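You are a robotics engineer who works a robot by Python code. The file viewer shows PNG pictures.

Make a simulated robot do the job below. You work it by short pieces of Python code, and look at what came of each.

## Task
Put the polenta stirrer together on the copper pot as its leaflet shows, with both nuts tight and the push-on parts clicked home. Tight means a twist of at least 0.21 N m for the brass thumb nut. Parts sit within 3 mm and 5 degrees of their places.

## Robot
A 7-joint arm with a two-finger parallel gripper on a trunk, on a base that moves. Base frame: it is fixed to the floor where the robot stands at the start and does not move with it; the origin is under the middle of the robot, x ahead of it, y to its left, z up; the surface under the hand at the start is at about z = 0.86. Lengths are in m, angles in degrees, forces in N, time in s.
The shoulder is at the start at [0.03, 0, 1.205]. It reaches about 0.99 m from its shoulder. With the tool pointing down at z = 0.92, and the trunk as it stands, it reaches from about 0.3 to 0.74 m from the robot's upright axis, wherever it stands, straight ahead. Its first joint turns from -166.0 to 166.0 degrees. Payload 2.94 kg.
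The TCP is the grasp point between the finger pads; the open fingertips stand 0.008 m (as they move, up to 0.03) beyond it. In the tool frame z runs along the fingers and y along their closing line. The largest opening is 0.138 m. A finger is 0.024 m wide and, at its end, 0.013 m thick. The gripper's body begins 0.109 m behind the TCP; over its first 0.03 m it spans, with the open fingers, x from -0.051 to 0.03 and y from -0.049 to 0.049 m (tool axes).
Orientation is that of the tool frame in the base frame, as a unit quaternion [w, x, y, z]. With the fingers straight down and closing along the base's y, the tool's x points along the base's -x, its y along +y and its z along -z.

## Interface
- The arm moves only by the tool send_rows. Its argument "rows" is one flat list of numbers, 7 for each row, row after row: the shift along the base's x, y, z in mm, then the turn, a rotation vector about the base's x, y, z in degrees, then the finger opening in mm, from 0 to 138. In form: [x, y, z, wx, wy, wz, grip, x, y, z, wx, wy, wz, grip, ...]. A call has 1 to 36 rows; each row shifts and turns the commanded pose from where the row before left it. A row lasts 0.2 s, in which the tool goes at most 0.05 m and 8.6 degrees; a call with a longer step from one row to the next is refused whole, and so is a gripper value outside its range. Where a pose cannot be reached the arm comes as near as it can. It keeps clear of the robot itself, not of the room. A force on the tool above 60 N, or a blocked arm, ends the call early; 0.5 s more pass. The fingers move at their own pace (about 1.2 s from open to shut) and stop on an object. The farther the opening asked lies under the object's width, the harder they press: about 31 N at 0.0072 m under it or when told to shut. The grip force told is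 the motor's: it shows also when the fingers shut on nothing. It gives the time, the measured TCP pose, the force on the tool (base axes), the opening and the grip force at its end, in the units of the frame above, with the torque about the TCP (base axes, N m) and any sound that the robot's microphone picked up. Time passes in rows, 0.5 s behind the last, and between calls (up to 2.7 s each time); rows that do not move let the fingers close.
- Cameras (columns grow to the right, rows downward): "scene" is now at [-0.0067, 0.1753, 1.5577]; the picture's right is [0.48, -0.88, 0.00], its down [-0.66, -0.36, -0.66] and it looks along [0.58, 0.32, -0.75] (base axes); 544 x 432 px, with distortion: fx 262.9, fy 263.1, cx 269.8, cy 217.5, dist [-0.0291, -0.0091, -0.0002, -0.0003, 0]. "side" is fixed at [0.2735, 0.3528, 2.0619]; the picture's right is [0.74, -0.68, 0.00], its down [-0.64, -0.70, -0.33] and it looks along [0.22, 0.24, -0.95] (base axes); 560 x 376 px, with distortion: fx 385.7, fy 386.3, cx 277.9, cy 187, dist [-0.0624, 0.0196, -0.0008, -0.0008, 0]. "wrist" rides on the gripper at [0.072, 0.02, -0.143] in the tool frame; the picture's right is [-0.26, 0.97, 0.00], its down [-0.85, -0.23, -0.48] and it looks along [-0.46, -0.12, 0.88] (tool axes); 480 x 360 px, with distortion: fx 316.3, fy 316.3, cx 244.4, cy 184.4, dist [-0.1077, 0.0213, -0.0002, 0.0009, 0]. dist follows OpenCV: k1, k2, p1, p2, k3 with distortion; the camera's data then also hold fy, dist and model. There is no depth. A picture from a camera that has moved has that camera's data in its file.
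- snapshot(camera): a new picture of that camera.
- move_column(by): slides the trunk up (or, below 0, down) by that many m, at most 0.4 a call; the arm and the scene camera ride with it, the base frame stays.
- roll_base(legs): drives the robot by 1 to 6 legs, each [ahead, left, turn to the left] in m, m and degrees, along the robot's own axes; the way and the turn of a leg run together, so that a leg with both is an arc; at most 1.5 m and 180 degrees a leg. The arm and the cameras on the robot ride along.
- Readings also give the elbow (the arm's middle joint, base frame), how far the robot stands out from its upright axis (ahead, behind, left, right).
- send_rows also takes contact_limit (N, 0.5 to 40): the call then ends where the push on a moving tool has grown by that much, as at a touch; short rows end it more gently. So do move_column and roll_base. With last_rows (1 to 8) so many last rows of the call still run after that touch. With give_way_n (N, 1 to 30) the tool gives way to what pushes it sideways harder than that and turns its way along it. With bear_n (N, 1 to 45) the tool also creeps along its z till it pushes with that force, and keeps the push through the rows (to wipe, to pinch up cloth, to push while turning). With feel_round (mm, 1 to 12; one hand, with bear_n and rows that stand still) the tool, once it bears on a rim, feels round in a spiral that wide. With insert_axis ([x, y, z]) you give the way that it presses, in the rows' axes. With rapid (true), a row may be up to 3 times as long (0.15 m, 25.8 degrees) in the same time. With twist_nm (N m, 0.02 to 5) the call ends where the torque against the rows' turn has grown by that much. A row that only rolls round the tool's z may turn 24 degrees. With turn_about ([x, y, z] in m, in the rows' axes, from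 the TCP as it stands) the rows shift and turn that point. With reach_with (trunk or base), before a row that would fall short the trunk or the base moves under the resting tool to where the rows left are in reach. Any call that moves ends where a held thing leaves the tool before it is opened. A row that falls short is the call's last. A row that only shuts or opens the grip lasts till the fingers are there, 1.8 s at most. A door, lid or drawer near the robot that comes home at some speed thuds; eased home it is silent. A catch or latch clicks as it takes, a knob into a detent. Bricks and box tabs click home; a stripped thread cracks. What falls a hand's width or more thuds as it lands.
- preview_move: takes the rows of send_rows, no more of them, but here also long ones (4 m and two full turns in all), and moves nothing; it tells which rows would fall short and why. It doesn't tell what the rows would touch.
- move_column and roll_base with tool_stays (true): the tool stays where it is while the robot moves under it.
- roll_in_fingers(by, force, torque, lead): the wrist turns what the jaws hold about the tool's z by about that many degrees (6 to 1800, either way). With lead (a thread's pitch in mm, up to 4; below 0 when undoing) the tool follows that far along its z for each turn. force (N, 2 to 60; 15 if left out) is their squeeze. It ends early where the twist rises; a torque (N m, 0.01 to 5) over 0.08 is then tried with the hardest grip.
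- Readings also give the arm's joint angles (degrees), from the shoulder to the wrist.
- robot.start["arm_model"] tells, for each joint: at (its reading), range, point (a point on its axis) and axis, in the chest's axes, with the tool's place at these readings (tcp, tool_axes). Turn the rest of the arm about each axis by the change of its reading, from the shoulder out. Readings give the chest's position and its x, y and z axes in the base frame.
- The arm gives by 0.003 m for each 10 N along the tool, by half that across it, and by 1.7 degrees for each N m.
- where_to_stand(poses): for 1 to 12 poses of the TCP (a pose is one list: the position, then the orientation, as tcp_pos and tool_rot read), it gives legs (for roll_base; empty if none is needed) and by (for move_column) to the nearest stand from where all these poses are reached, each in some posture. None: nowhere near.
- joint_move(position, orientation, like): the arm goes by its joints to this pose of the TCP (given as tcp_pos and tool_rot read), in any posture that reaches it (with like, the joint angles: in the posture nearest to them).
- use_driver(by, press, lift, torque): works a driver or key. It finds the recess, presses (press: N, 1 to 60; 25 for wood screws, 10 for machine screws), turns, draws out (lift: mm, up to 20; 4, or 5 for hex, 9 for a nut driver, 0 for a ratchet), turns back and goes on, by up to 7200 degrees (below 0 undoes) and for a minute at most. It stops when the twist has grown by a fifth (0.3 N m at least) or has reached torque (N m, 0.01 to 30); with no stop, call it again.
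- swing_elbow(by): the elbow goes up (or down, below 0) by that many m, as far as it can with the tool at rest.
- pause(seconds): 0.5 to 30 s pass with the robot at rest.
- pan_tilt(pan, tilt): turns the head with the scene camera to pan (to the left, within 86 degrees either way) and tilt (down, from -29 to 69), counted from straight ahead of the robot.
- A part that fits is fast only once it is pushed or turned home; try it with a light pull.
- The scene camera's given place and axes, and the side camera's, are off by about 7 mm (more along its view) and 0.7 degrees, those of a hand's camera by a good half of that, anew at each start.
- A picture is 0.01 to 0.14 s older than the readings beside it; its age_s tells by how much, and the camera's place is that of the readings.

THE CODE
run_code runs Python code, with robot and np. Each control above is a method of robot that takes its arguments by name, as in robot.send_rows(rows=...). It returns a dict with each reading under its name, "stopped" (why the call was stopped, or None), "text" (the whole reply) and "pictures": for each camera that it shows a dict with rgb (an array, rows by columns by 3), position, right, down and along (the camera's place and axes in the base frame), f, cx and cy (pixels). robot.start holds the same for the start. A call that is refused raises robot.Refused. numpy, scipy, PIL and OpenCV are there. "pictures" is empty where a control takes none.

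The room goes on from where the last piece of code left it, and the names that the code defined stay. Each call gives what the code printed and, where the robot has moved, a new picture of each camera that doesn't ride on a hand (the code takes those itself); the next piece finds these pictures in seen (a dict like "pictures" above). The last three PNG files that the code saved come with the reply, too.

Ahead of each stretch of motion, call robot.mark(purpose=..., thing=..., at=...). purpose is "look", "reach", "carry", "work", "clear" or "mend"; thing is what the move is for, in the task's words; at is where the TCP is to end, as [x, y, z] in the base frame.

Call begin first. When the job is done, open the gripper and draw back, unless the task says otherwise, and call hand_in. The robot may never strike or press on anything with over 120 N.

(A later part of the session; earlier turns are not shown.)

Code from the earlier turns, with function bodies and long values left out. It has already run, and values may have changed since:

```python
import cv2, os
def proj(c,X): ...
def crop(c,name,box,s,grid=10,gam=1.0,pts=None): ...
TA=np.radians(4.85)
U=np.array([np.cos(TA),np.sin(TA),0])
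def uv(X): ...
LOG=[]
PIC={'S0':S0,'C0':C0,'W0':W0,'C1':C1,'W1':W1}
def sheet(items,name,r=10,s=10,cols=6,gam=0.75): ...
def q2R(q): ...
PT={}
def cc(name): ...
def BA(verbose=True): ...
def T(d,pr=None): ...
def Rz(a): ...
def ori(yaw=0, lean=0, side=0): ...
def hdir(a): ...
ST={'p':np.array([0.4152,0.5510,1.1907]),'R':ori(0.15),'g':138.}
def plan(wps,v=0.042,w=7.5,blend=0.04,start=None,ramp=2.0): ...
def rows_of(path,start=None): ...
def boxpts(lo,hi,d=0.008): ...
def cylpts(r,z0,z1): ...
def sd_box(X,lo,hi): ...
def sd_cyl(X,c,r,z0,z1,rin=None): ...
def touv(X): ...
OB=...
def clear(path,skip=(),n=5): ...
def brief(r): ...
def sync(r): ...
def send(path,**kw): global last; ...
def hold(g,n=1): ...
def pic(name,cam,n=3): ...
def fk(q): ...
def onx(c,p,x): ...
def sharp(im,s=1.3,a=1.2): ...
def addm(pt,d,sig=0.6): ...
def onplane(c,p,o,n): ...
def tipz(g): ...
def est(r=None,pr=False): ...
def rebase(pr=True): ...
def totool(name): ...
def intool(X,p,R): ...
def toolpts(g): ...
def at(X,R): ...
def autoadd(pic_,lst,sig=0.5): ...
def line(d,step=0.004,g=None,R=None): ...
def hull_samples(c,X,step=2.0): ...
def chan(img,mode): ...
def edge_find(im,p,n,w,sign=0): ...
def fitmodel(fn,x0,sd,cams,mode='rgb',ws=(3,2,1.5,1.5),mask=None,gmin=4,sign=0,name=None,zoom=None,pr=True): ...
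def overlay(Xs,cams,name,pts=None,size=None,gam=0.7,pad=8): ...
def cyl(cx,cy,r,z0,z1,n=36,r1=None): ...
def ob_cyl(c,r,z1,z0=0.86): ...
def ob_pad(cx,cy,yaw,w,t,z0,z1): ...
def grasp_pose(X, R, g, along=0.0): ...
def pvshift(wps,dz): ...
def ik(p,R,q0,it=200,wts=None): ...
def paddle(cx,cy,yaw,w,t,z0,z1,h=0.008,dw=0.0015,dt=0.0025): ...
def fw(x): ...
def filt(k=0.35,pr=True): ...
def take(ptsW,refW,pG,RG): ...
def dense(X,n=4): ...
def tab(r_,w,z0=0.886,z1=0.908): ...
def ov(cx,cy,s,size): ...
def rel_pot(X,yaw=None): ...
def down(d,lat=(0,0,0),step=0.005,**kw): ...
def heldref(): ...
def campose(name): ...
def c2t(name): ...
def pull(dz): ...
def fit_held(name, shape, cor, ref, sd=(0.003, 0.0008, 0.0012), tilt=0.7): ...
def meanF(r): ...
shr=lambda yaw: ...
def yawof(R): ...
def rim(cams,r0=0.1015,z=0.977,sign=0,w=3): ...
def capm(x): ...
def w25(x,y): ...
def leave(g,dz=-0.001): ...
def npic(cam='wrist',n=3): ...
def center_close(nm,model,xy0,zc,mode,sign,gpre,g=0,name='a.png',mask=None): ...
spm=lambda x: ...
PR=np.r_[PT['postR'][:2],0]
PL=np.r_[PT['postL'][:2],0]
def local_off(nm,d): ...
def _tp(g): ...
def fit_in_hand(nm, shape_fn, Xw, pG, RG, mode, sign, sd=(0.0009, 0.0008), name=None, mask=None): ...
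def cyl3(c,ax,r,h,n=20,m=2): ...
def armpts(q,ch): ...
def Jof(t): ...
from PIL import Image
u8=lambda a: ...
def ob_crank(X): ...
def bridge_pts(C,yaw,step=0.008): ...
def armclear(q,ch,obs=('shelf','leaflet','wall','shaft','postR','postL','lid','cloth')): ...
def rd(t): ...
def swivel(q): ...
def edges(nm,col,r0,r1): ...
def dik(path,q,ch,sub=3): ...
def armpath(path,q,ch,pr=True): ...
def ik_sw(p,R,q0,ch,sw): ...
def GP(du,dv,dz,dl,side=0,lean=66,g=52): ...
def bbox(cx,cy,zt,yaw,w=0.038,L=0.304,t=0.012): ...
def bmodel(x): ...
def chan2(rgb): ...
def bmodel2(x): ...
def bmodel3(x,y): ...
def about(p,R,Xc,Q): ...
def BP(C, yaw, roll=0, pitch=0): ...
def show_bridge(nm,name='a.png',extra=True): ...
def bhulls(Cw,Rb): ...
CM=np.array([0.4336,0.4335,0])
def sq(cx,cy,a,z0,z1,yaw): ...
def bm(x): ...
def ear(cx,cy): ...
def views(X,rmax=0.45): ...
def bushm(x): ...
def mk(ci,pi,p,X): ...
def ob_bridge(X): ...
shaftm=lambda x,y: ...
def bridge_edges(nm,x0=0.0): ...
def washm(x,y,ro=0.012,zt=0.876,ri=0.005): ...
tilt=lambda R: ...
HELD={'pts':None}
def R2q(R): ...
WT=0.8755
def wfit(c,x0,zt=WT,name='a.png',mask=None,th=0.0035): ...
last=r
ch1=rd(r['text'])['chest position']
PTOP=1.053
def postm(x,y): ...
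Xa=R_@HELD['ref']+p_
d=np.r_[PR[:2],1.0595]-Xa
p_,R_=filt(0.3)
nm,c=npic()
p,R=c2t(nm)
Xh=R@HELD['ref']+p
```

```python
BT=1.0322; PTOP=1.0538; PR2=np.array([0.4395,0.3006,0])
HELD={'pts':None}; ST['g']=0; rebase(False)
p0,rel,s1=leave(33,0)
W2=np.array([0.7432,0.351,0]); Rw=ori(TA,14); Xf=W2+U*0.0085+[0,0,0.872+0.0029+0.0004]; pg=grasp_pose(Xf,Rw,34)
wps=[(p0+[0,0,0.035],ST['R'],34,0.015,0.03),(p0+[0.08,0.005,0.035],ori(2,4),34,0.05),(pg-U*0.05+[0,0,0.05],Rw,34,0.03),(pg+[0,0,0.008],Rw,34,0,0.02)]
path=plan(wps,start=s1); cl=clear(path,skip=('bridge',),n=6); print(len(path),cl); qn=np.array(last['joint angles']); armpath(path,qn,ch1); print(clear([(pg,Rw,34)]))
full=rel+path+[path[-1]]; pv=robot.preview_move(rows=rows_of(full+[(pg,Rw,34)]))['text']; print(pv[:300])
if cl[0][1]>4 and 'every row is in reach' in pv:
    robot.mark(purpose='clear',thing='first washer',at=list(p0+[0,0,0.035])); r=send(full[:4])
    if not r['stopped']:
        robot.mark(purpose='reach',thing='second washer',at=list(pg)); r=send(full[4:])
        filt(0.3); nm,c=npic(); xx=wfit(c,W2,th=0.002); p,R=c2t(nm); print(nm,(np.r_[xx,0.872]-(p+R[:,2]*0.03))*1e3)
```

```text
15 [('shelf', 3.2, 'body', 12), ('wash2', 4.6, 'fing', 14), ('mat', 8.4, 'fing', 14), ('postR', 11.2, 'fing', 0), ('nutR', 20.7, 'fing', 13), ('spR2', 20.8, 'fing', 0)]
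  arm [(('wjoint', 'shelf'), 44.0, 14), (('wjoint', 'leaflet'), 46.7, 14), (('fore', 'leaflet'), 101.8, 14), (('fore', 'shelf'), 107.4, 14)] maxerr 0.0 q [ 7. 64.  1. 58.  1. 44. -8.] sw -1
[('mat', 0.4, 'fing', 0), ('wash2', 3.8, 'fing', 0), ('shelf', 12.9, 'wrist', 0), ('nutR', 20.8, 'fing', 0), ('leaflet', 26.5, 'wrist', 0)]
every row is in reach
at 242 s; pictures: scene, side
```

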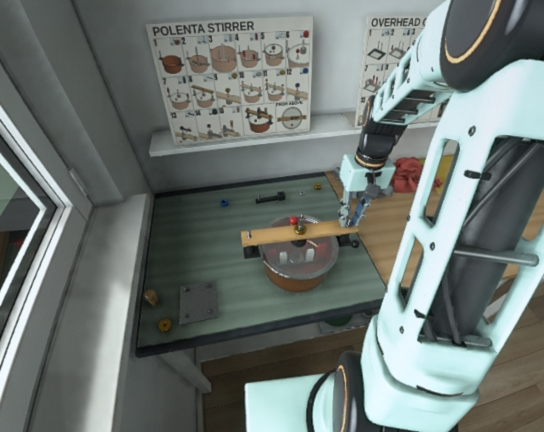

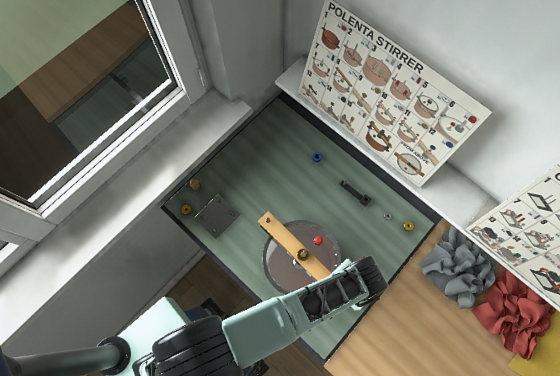

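```python
Rw=ori(TA,13.5); Xf=W2+U*0.0085+[0,0,0.872+0.0028+0.0004]; pg=grasp_pose(Xf,Rw,34)
wps=[(p0+[0,0,0.035],ST['R'],34,0.015,0.03),(p0+[0.08,0.005,0.035],ori(2,4),34,0.05),(pg-U*0.05+[0,0,0.022],Rw,35,0.03),(pg-U*0.004+[0,0,0.006],Rw,35,0,0.02)]
path=plan(wps,start=s1); cl=clear(path,skip=('bridge','wash2','mat'),n=6); print(len(path),cl,clear(path,skip=('bridge',),n=3)); print(clear([(pg,Rw,34)]))
full=rel+path+[path[-1]]; pv=robot.preview_move(rows=rows_of(full+[(pg,Rw,34)]))['text']; print(pv[:300])
if cl[0][1]>6 and 'every row is in reach' in pv:
    robot.mark(purpose='clear',thing='first washer',at=list(p0+[0,0,0.035])); r=send(full[:4])
    if not r['stopped']:
        robot.mark(purpose='reach',thing='second washer',at=list(pg)); r=send(full[4:])
        filt(0.3); nm,c=npic(); xx=wfit(c,W2,th=0.002); p,R=c2t(nm); print(nm,(np.r_[xx,0.872]-(p+R[:,2]*0.03))*1e3)
```

```text
14 [('shelf', 8.0, 'body', 12), ('postR', 11.2, 'fing', 0), ('nutR', 20.1, 'fing', 13), ('spR2', 21.1, 'fing', 0), ('leaflet', 27.7, 'wrist', 13), ('crank', 34.4, 'fing', 13)] [('wash2', 4.9, 'fing', 13), ('mat', 6.4, 'fing', 13), ('shelf', 8.0, 'body', 12)]
[('mat', 0.4, 'fing', 0), ('wash2', 3.8, 'fing', 0), ('shelf', 10.9, 'wrist', 0), ('nutR', 20.8, 'fing', 0), ('leaflet', 24.5, 'wrist', 0)]
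every row is in reach
t 243.4 tcp [0.4793, 0.3045, 1.0974] err [1.5 1.6 0.1] [ 0.01 -0.11 -0.04] F [-0.7, -0.1, 0.2] M [0.02, 0.02, -0.04] w 0.0341 0.1 J [15.5, 18.6, 0.3, 105.3, 0.5, 54.3, -16.7] stop None
    ["joints allow a turn about the tool's z of: [240.0, -210.0]"]
t 246.1 tcp [0.7403, 0.3506, 0.9092] err [-0.4 -0.8 -1.2] [-0.24  0.06  0.  ] F [-0.2, 0.2, -0.2] M [0.01, -0.02, -0.06] w 0.0341 0.1 J [6.5, 63.9, 0.7, 58.8, 1.2, 44.0, -7.5] stop None
    ["joints allow a turn about the tool's z of: [200.0, -190.0]"]
  est [0.7403 0.3513 0.9096] vs cmd [-0.4 -0.1 -0.8] [-0.23  0.05 -0.  ] cam-tcp [-0.1  1.4  0.7]
fit [0.7439, 0.3505] n 84 mad px 0.28
W80 [-3.2926 -1.345  -8.7757]
at 246 s; pictures: scene, side, a.png
```

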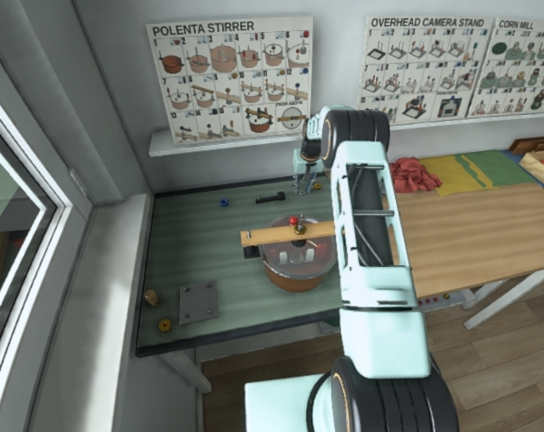

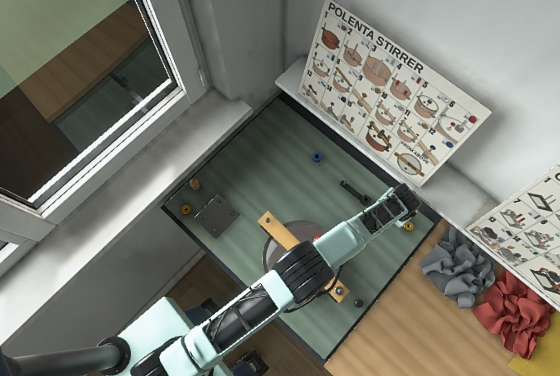

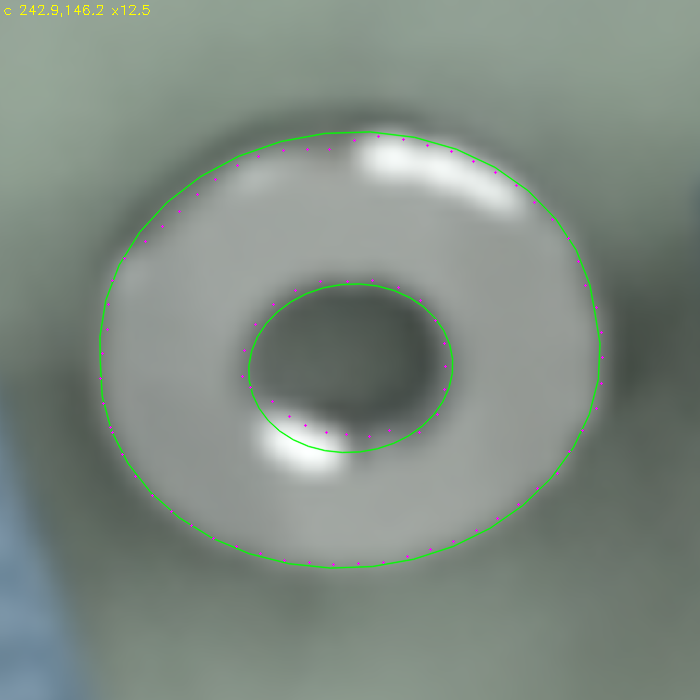

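```python
off=np.r_[xx,0.872]-(p+R[:,2]*0.03); lat=(off+U*0.0083)*[1,1,0]; print(lat)
r=down(0.010,lat=lat,step=0.002,contact_limit=2.5)
p_,R_=filt(0.3); print('tip z at touch',(p_+R_[:,2]*0.03)[2]); nm,c=npic()
xx=wfit(c,np.r_[xx,0],th=0.002,name=None); p,R=c2t(nm); off=intool(np.r_[xx,WT],p,R)[0]; print(nm,off*1e3)
if r['stopped'] and abs(off[1])<0.003 and (p_+R_[:,2]*0.03)[2]<0.8765:
    q=ST['p']+R[:,1]*off[1]*0.8+[0,0,0.0003]
    r=send([(q,ST['R'],29),(q,ST['R'],0)]); pG,RG=filt(0.3); nm,c=npic(); p,R=c2t(nm)
    xx=wfit(c,R@(off*[1,0,1])+p,th=0.002,mask=lambda ci,pi,p_,X:abs(intool(X,p,R)[0][1])<0.0105); print(nm,intool(np.r_[xx,WT],p,R)*1e3)
    Image.fromarray(u8(c['rgb'][90:220,170:330])).resize((960,780),Image.LANCZOS).save('b.png')
```

```text
[ 0.005  -0.0006 -0.    ]
t 247.7 tcp [0.7469, 0.3511, 0.9042] err [1.4 0.4 4.1] [-0.06 -0.07  0.02] F [-0.8, -0.7, 1.7] M [-0.02, 0.01, 0.01] w 0.0341 0.0 J [6.5, 65.5, 0.7, 56.3, 1.2, 44.8, -7.5] stop stopped in row 5: the force on the tool changed by as much as was asked; the commanded pose now lies on the row's line, as far along as the tool got
    ["joints allow a turn about the tool's z of: [200.0, -190.0]", "stopped in row 5: the force on the tool changed by as much as was asked; the commanded pose now lies on the row's line, as far along as the tool got"]
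  est [0.747  0.3511 0.9045] vs cmd [0.1 0.  0.3] [-0.    0.09 -0.01] cam-tcp [0.2 0.1 0.6]
tip z at touch 0.8753436615944266
fit [0.7443, 0.3506] n 86 mad px 0.32
W81 [ 9.3036 -0.4648 27.7791]
t 248.6 tcp [0.7468, 0.3512, 0.904] err [-0.1  0.5 -0.6] [0.   0.09 0.  ] F [0.0, 0.5, 0.9] M [0.0, -0.02, -0.01] w 0.024 31.2 J [6.5, 65.5, 0.7, 56.3, 1.2, 44.8, -7.5] stop None
    ["joints allow a turn about the tool's z of: [200.0, -190.0]"]
  est [0.7469 0.3512 0.9043] vs cmd [-0.   0.5 -0.3] [ 0.    0.13 -0.01] cam-tcp [ 0.2 -0.   0.6]
fit [0.7445, 0.3509] n 68 mad px 0.38
W82 [[ 9.0135 -0.1717 27.7108]]
at 249 s; pictures: scene, side, a.png, b.png
```

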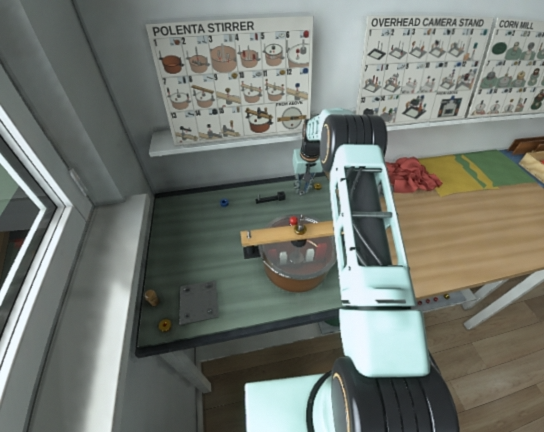

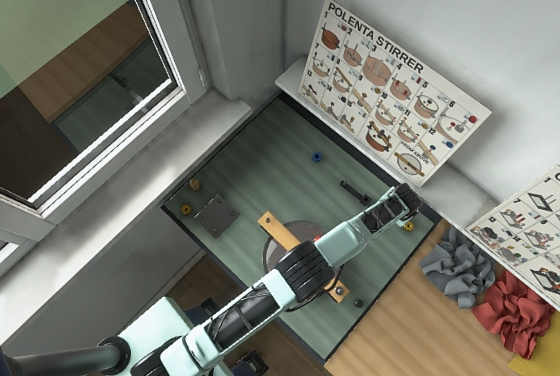

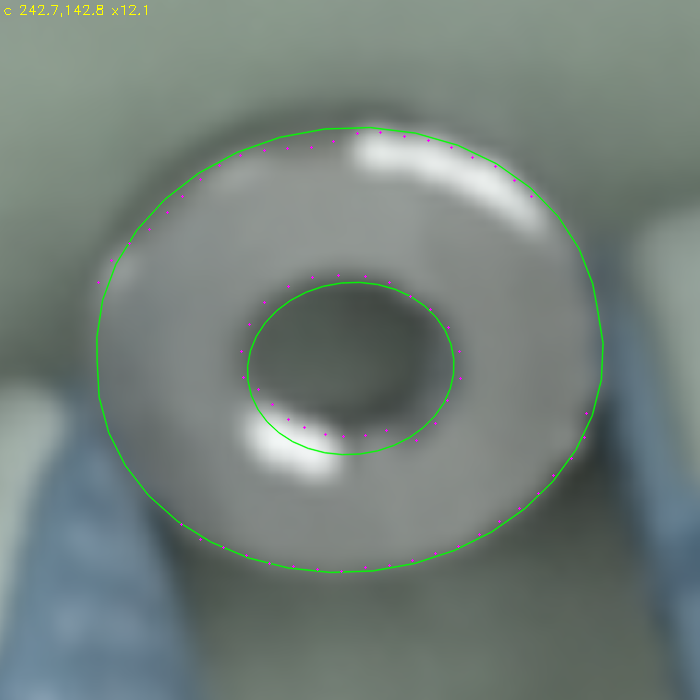

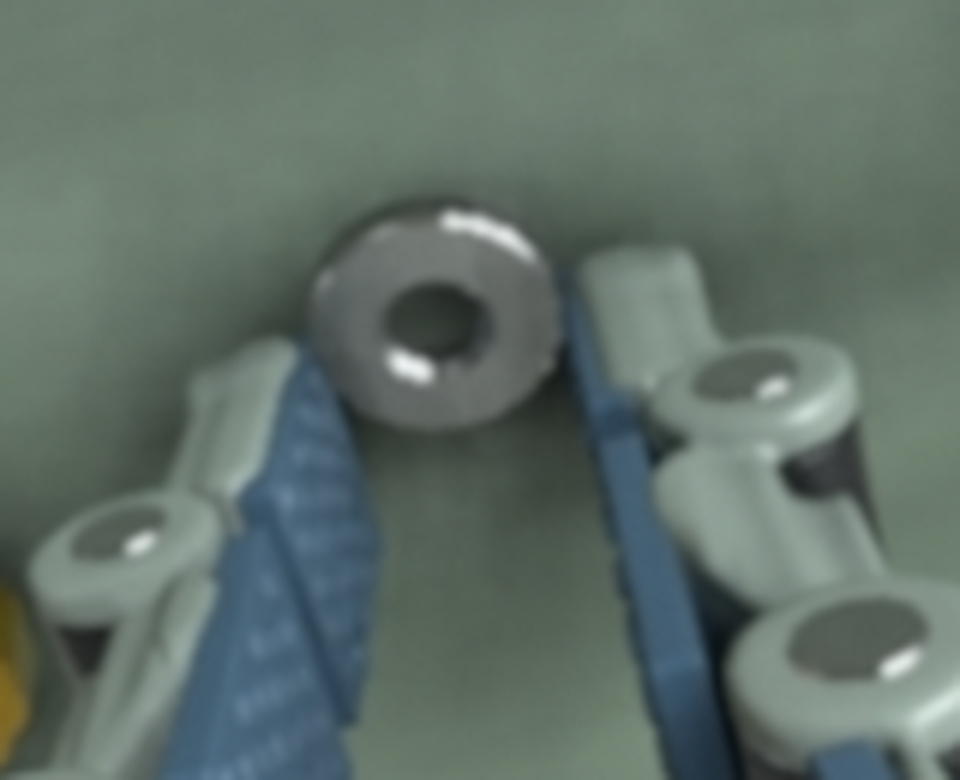

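```python
take(cyl(*xx,0.012,0.872,WT,24),np.r_[xx,WT],p,R); HELD['ref']=np.array([0.0091,-0.0002,0.0275]); del OB['wash2']; nmG=nm
OB['bridge']=ob_bridge; OB['washR']=ob_cyl(PR2,0.012,1.036,1.03)
R0=ST['R'].copy(); Rp=Rz(-60-TA)@R0; Xt=np.r_[PL[:2],1.062]+[0.0004,-0.0005,0]
wps=[(ST['p']-U*0.003+[0,0,0.008],R0,0,0.004,0.012),(ST['p']-U*0.05+[0,0,0.026],R0,0,0.03,0.03),(at([0.60,0.45,1.03],Rz(-25)@R0),Rz(-25)@R0,0,0.07),(at(Xt+[0.035,-0.015,0.026],Rp),Rp,0,0.025),(at(Xt,Rp),Rp,0,0,0.02)]
path=plan(wps); cl=clear(path,skip=('mat',),n=5); print(len(path),cl); qn=np.array(last['joint angles']); armpath(path,qn,ch1)
print(min(q[1] for q,_ in dik(path,qn,ch1)))
pv=robot.preview_move(rows=rows_of(path))['text']; print(pv[:300])
if cl[0][1]>4 and 'every row is in reach' in pv:
    robot.mark(purpose='carry',thing='second washer',at=list(at(np.r_[PL[:2],1.036],Rp)))
    r=send(path[:4]); nm,c=npic()
    Image.fromarray(np.hstack([u8(PIC[k]['rgb'][100:190,195:295]) for k in(nmG,nm)])).resize((1200,540),Image.LANCZOS).save('b.png')
```

```text
17 [('postL', 4.9, 'fing', 16), ('shelf', 5.6, 'body', 1), ('leaflet', 22.0, 'wrist', 0), ('bridge', 25.6, 'held', 16), ('nutR', 36.6, 'fing', 1)]
  arm [(('wjoint', 'shelf'), 38.1, 0), (('wjoint', 'leaflet'), 42.0, 0), (('fore', 'leaflet'), 97.4, 0), (('fore', 'shelf'), 101.5, 0)] maxerr 0.0 q [-48.  15. -23. 114. -10.  51.  91.] sw 6
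14.869578215191497
every row is in reach
t 249.9 tcp [0.6898, 0.3573, 0.9401] err [ 0.2  1.  -1.8] [0.   0.05 0.09] F [0.4, 0.0, 0.1] M [0.02, 0.04, -0.01] w 0.024 30.3 J [6.7, 52.3, 0.8, 76.4, 1.3, 37.9, -7.6] stop None
    ["joints allow a turn about the tool's z of: [210.0, -200.0]"]
at 250 s; pictures: scene, side, b.png
```

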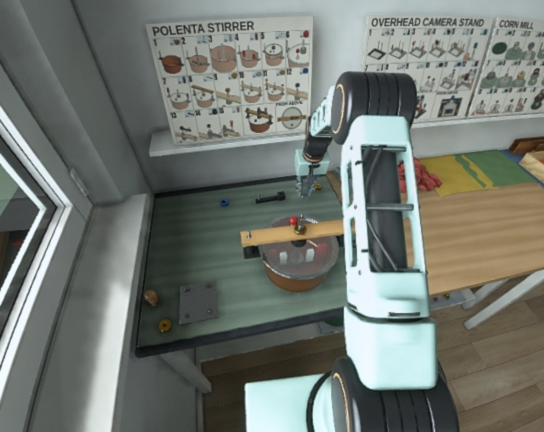

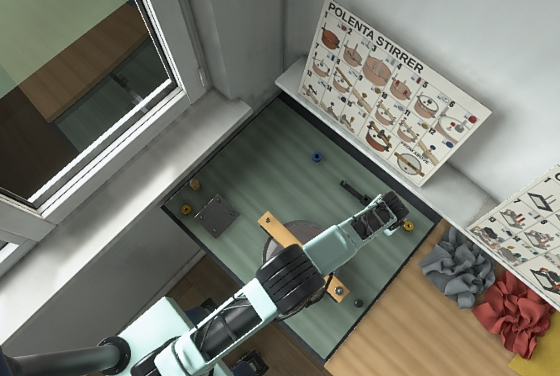

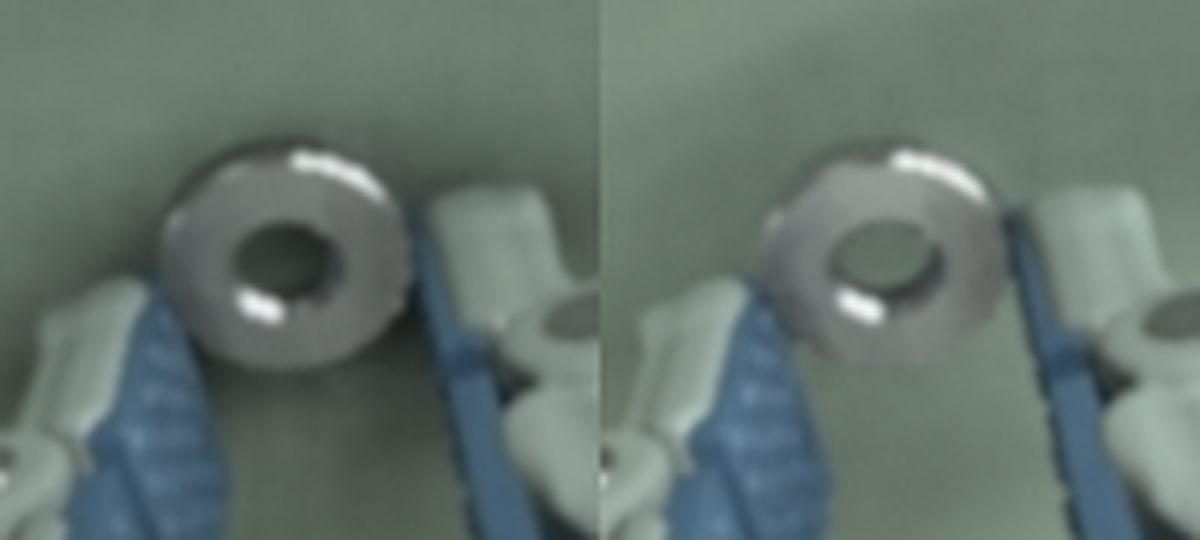

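```python
r=send(path[4:-3]); nmA,cA=npic(n=3); print(nmA,rel_pot(R@HELD['ref']+ST['p']))
r=send(path[-3:]+[path[-1]]); filt(0.3); nm,c=npic(n=5); p,R=c2t(nm); Xh=R@HELD['ref']+p; print(nm,Xh-np.r_[PL[:2],0])
overlay([cyl(*PL[:2],0.003,PTOP,PTOP)]+postm(*PL[:2]),[cA],'b.png',pad=12,size=700)
overlay([cyl(*Xh[:2],0.012,Xh[2]-0.0035,Xh[2]),cyl(*Xh[:2],0.0049,Xh[2],Xh[2]),cyl(*PL[:2],0.003,PTOP,PTOP)]+postm(*PL[:2]),[c],'a.png',pad=10,size=900)
```

```text
t 252.4 tcp [0.4596, 0.5468, 1.1121] err [-1.6 -1.7  1.5] [-0.18 -0.03 -0.14] F [-0.1, -0.7, -0.2] M [0.0, 0.0, -0.01] w 0.024 30.3 J [-44.3, 16.3, -23.5, 108.9, -8.7, 54.5, 86.4] stop None
    ["joints allow a turn about the tool's z of: [150.0, -270.0]"]
W84 [  28.7  114.1 1081.7]
t 253.2 tcp [0.43, 0.5619, 1.0905] err [-0.5 -0.5 -0.4] [ 0.02 -0.13 -0.06] F [0.8, -0.1, -0.3] M [0.01, -0.02, 0.0] w 0.024 30.5 J [-47.6, 14.9, -22.7, 114.8, -10.2, 50.8, 91.7] stop None
    ["joints allow a turn about the tool's z of: [140.0, -280.0]"]
  est [0.4299 0.5622 1.0909] vs cmd [-0.7 -0.2  0.1] [-0.01 -0.15 -0.1 ] cam-tcp [-0.3  0.6  0.9]
W85 [-0.0004 -0.0006  1.0626]
at 253 s; pictures: scene, side, b.png, a.png
```

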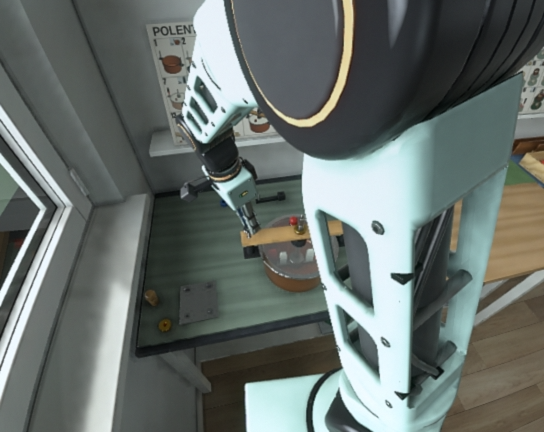

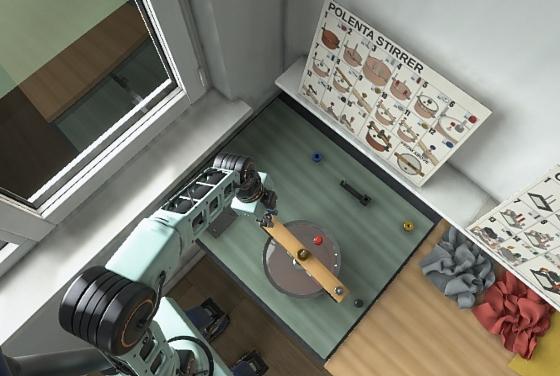

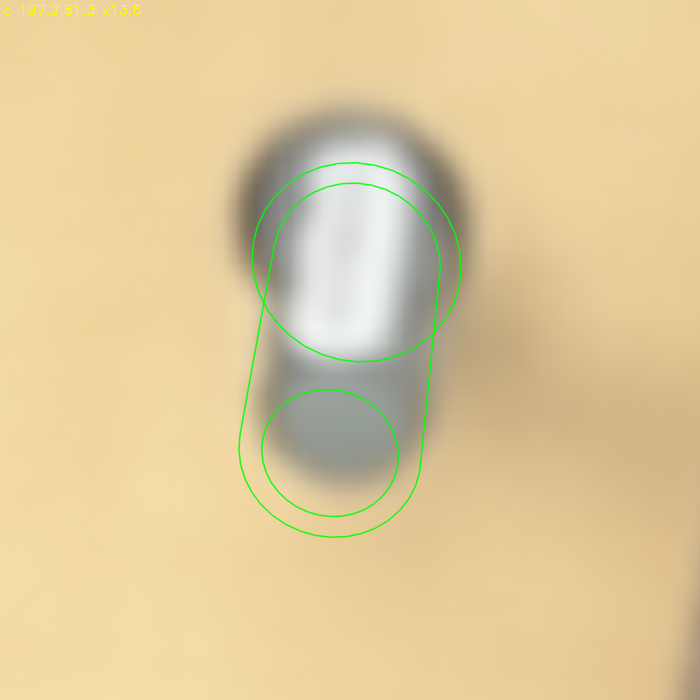

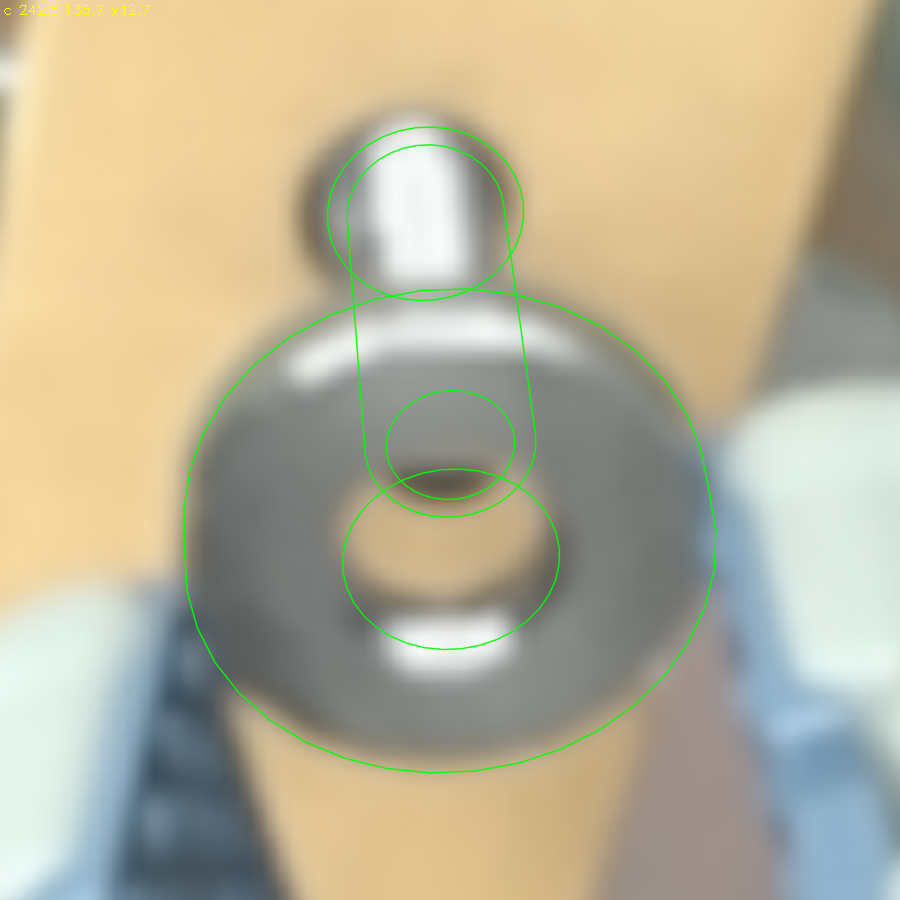

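```python
r=down(0.030,lat=[-0.0001,0.0006,0],step=0.002,contact_limit=3)
p_,R_=filt(0.3); nm,c=npic(); p,R=c2t(nm); Xh=R@HELD['ref']+p; print(nm,Xh-np.r_[PL[:2],0],R_@HELD['ref']+p_)
overlay([cyl(*Xh[:2],0.012,Xh[2]-0.003,Xh[2]),cyl(*Xh[:2],0.0049,Xh[2],Xh[2]),cyl(*PL[:2],0.003,PTOP,PTOP)],[c],'a.png',pad=12,size=900)
```

```text
t 254.7 tcp [0.4289, 0.5627, 1.0843] err [-1.3 -0.2 23.4] [-0.07 -0.02 -0.04] F [0.5, 0.2, -0.4] M [0.0, -0.01, -0.01] w 0.024 30.6 J [-47.7, 15.4, -22.5, 115.2, -10.1, 50.0, 92.0] stop stopped in row 5: the force on the tool changed by as much as was asked; the commanded pose now lies on the row's line, as far along as the tool got
    ["joints allow a turn about the tool's z of: [140.0, -280.0]", "stopped in row 5: the force on the tool changed by as much as was asked; the commanded pose now lies on the row's line, as far along as the tool got"]
  est [0.4292 0.5631 1.085 ] vs cmd [0.3 0.4 0.7] [ 0.04 -0.03 -0.04] cam-tcp [0.7 0.8 1.4]
W86 [-0.0005  0.0007  1.0568] [0.4278 0.5651 1.0561]
at 255 s; pictures: scene, side, a.png
```

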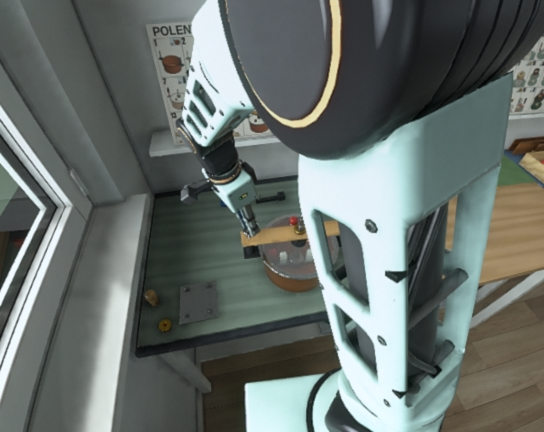

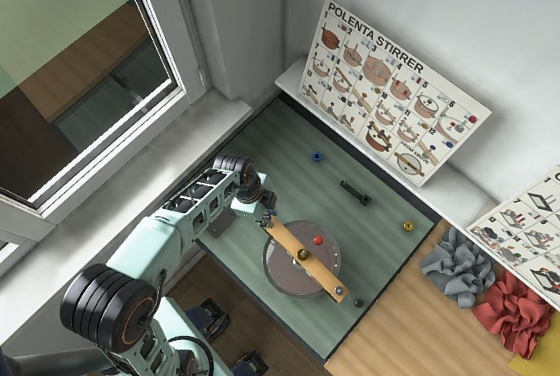

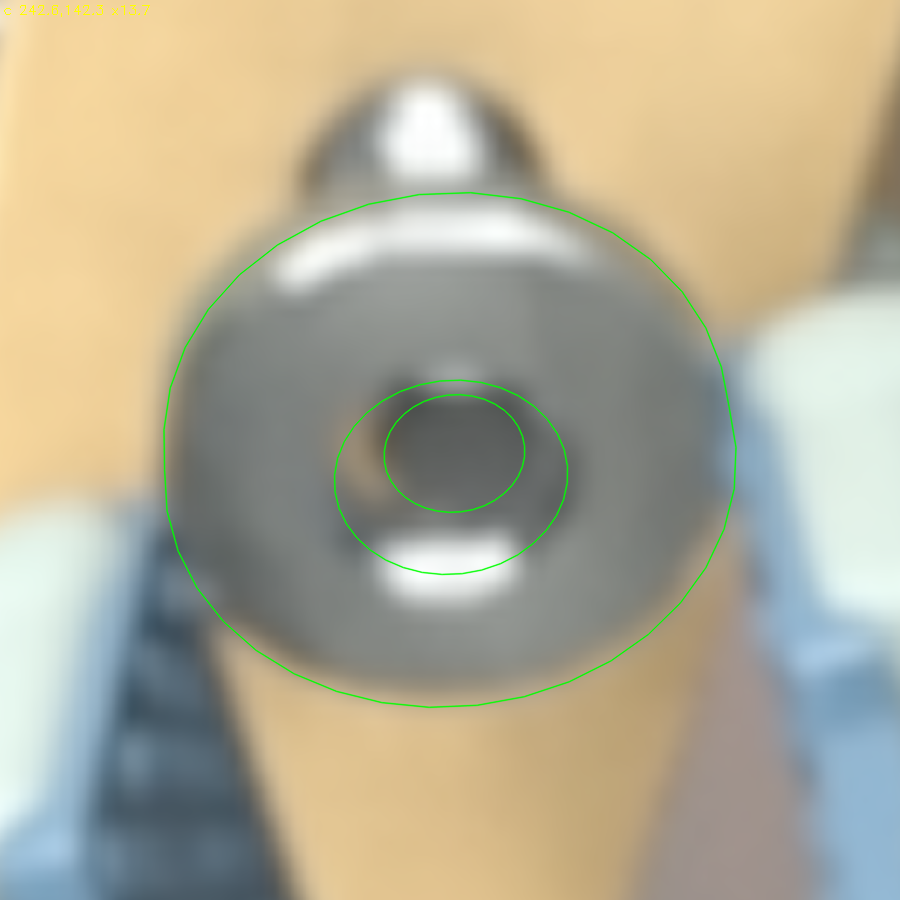

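```python
r=down(0.026,lat=[0.0007,-0.0004,0],step=0.0015,contact_limit=3.5)
p_,R_=filt(0.3); nm,c=npic(); p,R=c2t(nm); Xh=R@HELD['ref']+p; print(nm,Xh-np.r_[PL[:2],0],R_@HELD['ref']+p_)
overlay([cyl(*Xh[:2],0.012,Xh[2]-0.003,Xh[2]),cyl(*Xh[:2],0.0049,Xh[2],Xh[2]),cyl(*PL[:2],0.003,PTOP,PTOP)],[c],'a.png',pad=12,size=900)
```

```text
t 256.0 tcp [0.4303, 0.5619, 1.0829] err [ 0.6 -0.5 24.4] [-0.01  0.01  0.01] F [-0.5, -0.6, -0.2] M [-0.03, 0.01, -0.02] w 0.024 30.5 J [-47.4, 15.6, -22.6, 115.2, -10.0, 49.7, 91.8] stop stopped in row 4: the force on the tool changed by as much as was asked; the commanded pose now lies on the row's line, as far along as the tool got
    ["joints allow a turn about the tool's z of: [140.0, -280.0]", "stopped in row 4: the force on the tool changed by as much as was asked; the commanded pose now lies on the row's line, as far along as the tool got"]
  est [0.43   0.5619 1.083 ] vs cmd [-0.3 -0.   0.1] [ 0.    0.02 -0.01] cam-tcp [-0.7 -0.   0.1]
W87 [-0.0005 -0.0011  1.0542] [0.4285 0.5638 1.0541]
at 256 s; pictures: scene, side, a.png
```

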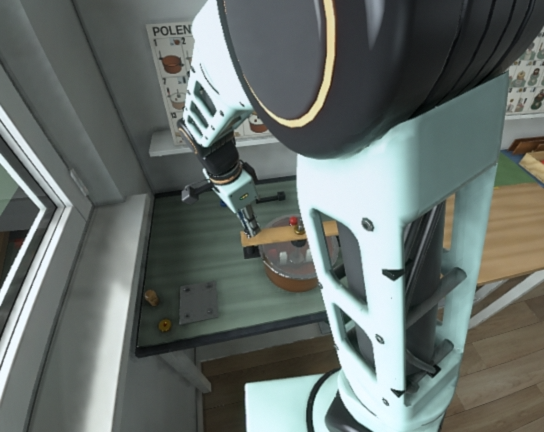

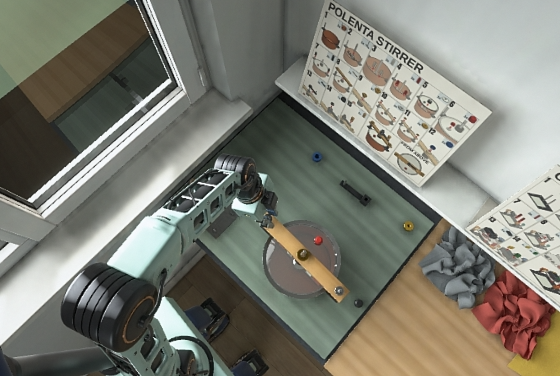

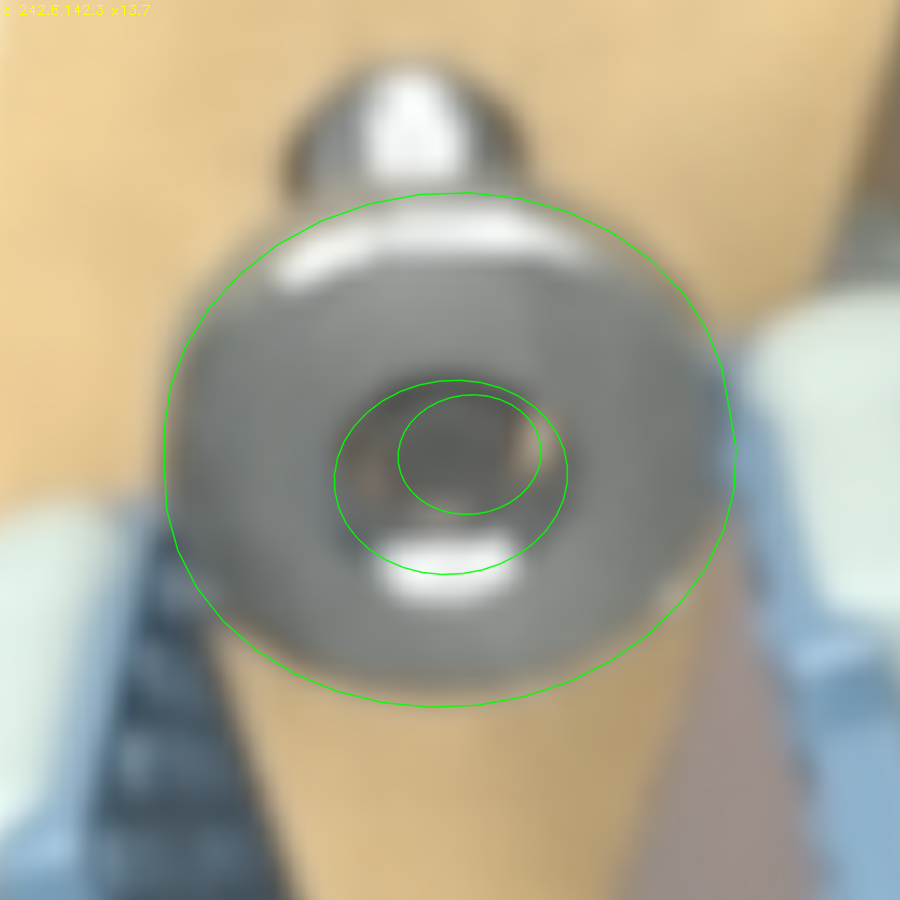

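```python
a,b=[rd(t) for t in LOG[-2:]]
print('fk diff mm',(fk(b['joint angles'])[0]-fk(a['joint angles'])[0])*1e3,(b['chest position']-a['chest position'])*1e3)
def relmove(n1,n2,pts,r=9):
    c1_,c2_=cc(n1),cc(n2); g1=c1_['rgb'].astype(np.float32).mean(2); g2=c2_['rgb'].astype(np.float32).mean(2); A=[];B=[]
    for X in pts:
        q=proj(c1_,X)[0]
        if not(12<q[0]<468 and 12<q[1]<348): continue
        q2,st,_=cv2.calcOpticalFlowPyrLK(u8(g1),u8(g2),np.float32([[q]]),None,winSize=(2*r+1,2*r+1),maxLevel=1); d=q2[0,0]-q
        J=np.stack([(proj(c1_,np.array(X)-e*1e-4)[0]-q)/1e-4 for e in np.eye(3)],1); A.append(J);B.append(d); print(np.round(q),np.round(d,2))
    A=np.vstack(A);B=np.concatenate(B); t=np.linalg.lstsq(A,B,rcond=None)[0]; print('hand moved mm',t*1e3,'res',np.round(A@t-B,2)); return t
Image.fromarray(u8(PIC['W87']['rgb'])).resize((960,720),Image.LANCZOS).save('b.png')
cor=[np.r_[CM[:2],BT]+Rz(2.1)@[s*0.02,0.152,0] for s in(-1,1)]
t=relmove('W86','W87',cor+[np.r_[CM[:2],1.04]+[0.0,0,0],[0.4994,0.4362,1.0],PT['crankP'],PT['blue']],r=7)
def enh(k): 
    a=PIC[k]['rgb'][124:164,222:262].astype(np.float32); a=cv2.resize(a,None,fx=14,fy=14,interpolation=cv2.INTER_CUBIC); return u8((a-40)*3)
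Image.fromarray(np.hstack([enh('W85'),enh('W86'),enh('W87')])).save('a.png')
```

```text
fk diff mm [ 1.7255 -2.0516 -1.298 ] [0.1 0.  0. ]
[215.  88.] [-1.51 -1.46]
[280. 100.] [-1.02 -1.45]
[210. 257.] [-0.27 -0.02]
[275. 229.] [-0.23  0.42]
[447. 151.] [ 1.01 -0.32]
hand moved mm [ 1.071  -1.4265 -1.4746] res [ 0.18 -0.08  0.48  0.1  -0.65  0.32 -0.12 -0.34 -0.34 -0.05]
at 256 s; pictures: b.png, a.png
```

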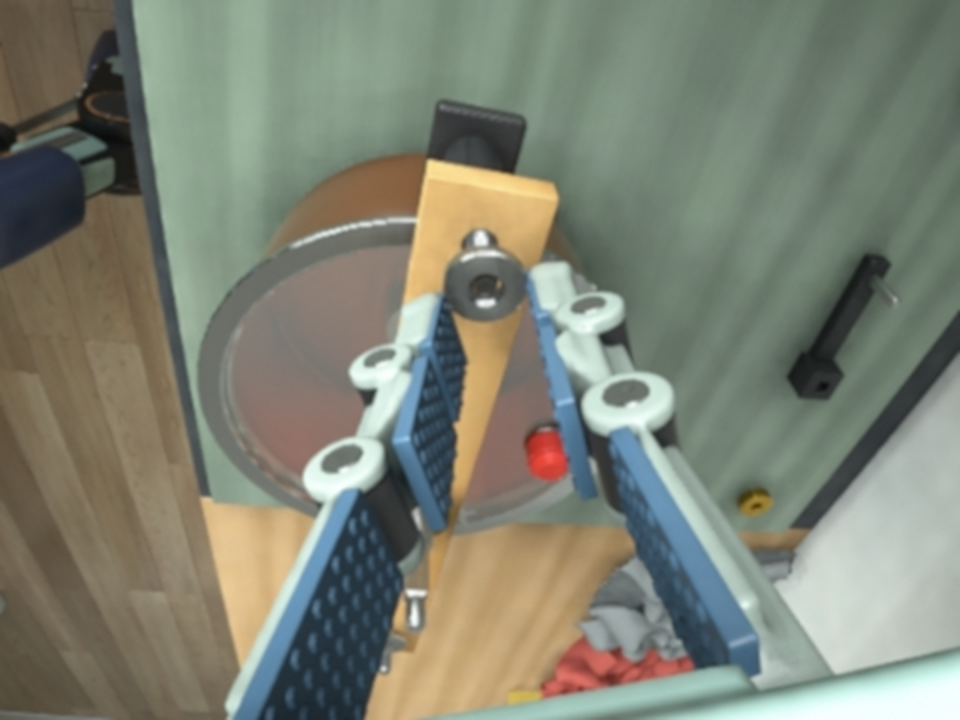

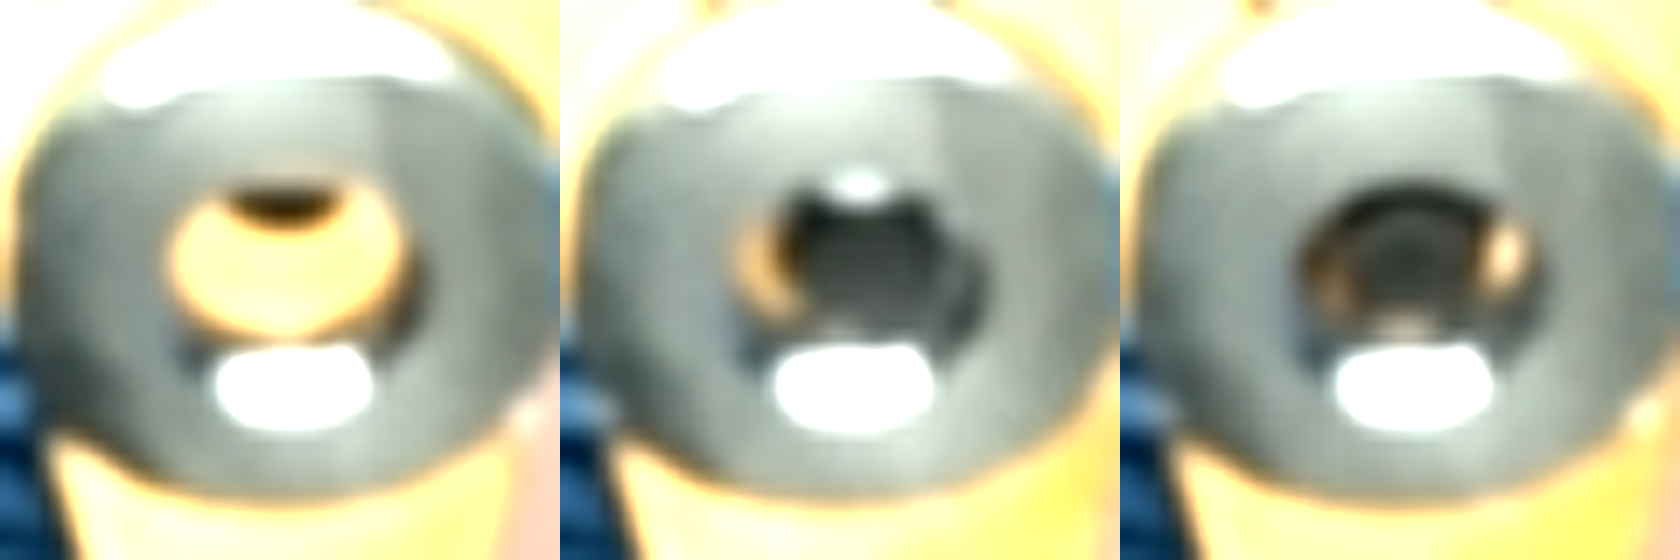

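```python
r=down(0.025,lat=[-0.0003,0.0004,0],step=0.0015,contact_limit=6)
p_,R_=filt(0.3); nm,c=npic(); p,R=c2t(nm); Xh=R@HELD['ref']+p; print(nm,Xh-np.r_[PL[:2],0],R_@HELD['ref']+p_)
overlay([cyl(*Xh[:2],0.012,Xh[2]-0.003,Xh[2]),cyl(*Xh[:2],0.0049,Xh[2],Xh[2]),cyl(*PL[:2],0.003,PTOP,PTOP)],[c],'a.png',pad=12,size=900)
```

```text
t 259.6 tcp [0.4299, 0.562, 1.0643] err [ 0.  -0.3  6.4] [-0.   -0.01  0.  ] F [1.0, -0.1, -0.2] M [0.0, -0.01, -0.02] w 0.024 30.2 J [-47.0, 17.6, -22.3, 116.4, -9.6, 46.6, 92.0] stop stopped in row 15: the force on the tool changed by as much as was asked; the commanded pose now lies on the row's line, as far along as the tool got
    ["joints allow a turn about the tool's z of: [140.0, -280.0]", "stopped in row 15: the force on the tool changed by as much as was asked; the commanded pose now lies on the row's line, as far along as the tool got"]
  est [0.4301 0.5621 1.0639] vs cmd [ 0.2  0.1 -0.4] [ 0.04 -0.04  0.03] cam-tcp [ 0.3  0.3 -0.8]
W88 [ 0.0003 -0.0006  1.0346] [0.4287 0.5641 1.035 ]
at 260 s; pictures: scene, side, a.png
```

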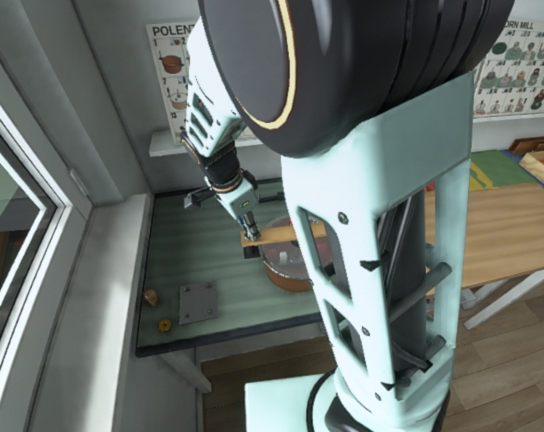

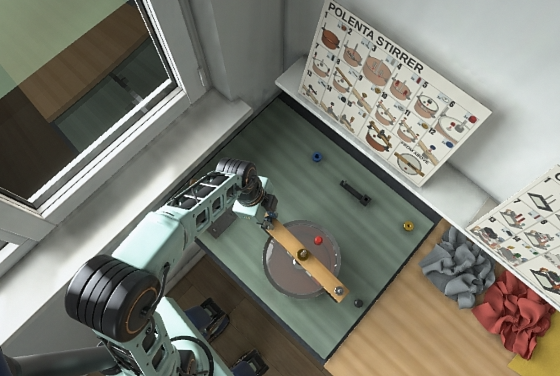

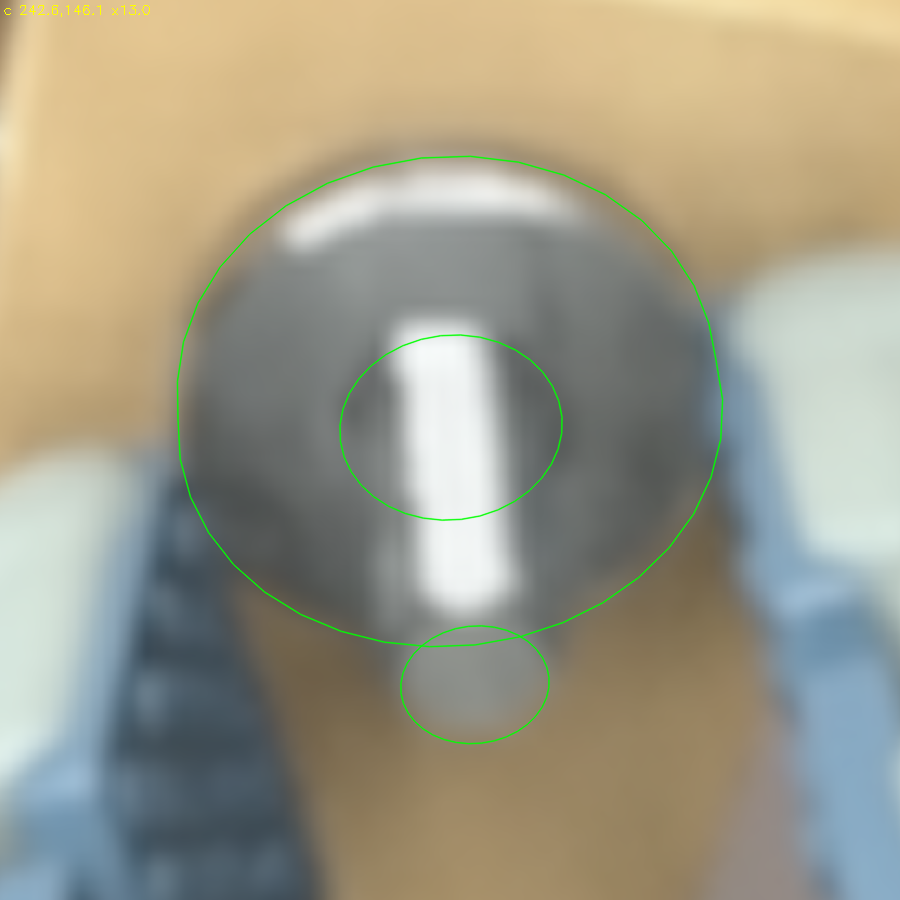

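```python
PL2=np.array([0.4287,0.5642,0])
vs=views(PT['nutL'],0.33); vr=views(PT['nutR'],0.26); print(vs,vr)
sheet([('L'+k,cc(k),proj(cc(k),PT['nutL'])[0]) for k,_,_,_ in vs]+[('R'+k,cc(k),proj(cc(k),PT['nutR'])[0]) for k,_,_,_ in vr],'a.png',r=42,s=3,cols=6)
print(PT['sillT'],uv(PT['sillT']),uv(PT['nutL']),PT['nutLtop'],PT['nutRtop'])
ims=[u8(PIC[k]['rgb'])[::-1,::-1] for k in('W1','W42')]
Image.fromarray(np.hstack([u8(PIC['W42']['rgb']),u8(PIC['W43']['rgb'])])).resize((1600,600),Image.LANCZOS).save('b.png')
crop(PIC['S47'],'c.png',(300,60,430,180),8,None,0.9)
```

```text
[('W16', [281.0, 191.0], np.float64(0.241), 48), ('W17', [281.0, 192.0], np.float64(0.241), 48), ('W20', [380.0, 168.0], np.float64(0.26), 55), ('W21', [378.0, 166.0], np.float64(0.26), 55), ('W39', [269.0, 83.0], np.float64(0.214), 46), ('W42', [256.0, 46.0], np.float64(0.165), 53), ('W43', [258.0, 45.0], np.float64(0.166), 53)] [('W30', [281.0, 85.0], np.float64(0.205), 45), ('W31', [295.0, 80.0], np.float64(0.145), 45), ('W32', [291.0, 81.0], np.float64(0.146), 45), ('W36', [262.0, 211.0], np.float64(0.237), 48), ('W37', [265.0, 210.0], np.float64(0.239), 48), ('W74', [332.0, 300.0], np.float64(0.255), 39), ('W75', [329.0, 301.0], np.float64(0.255), 39), ('W80', [155.0, 203.0], np.float64(0.213), 44), ('W81', [150.0, 202.0], np.float64(0.205), 44), ('W82', [150.0, 202.0], np.float64(0.205), 44)]
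[0.6257 0.859  1.032 ] [0.6961 0.803  1.032 ] [0.3507 0.7714 0.8819] [0.2846 0.7976 0.8861] [0.763  0.2851 0.8868]
at 260 s; pictures: a.png, b.png, c.png
```

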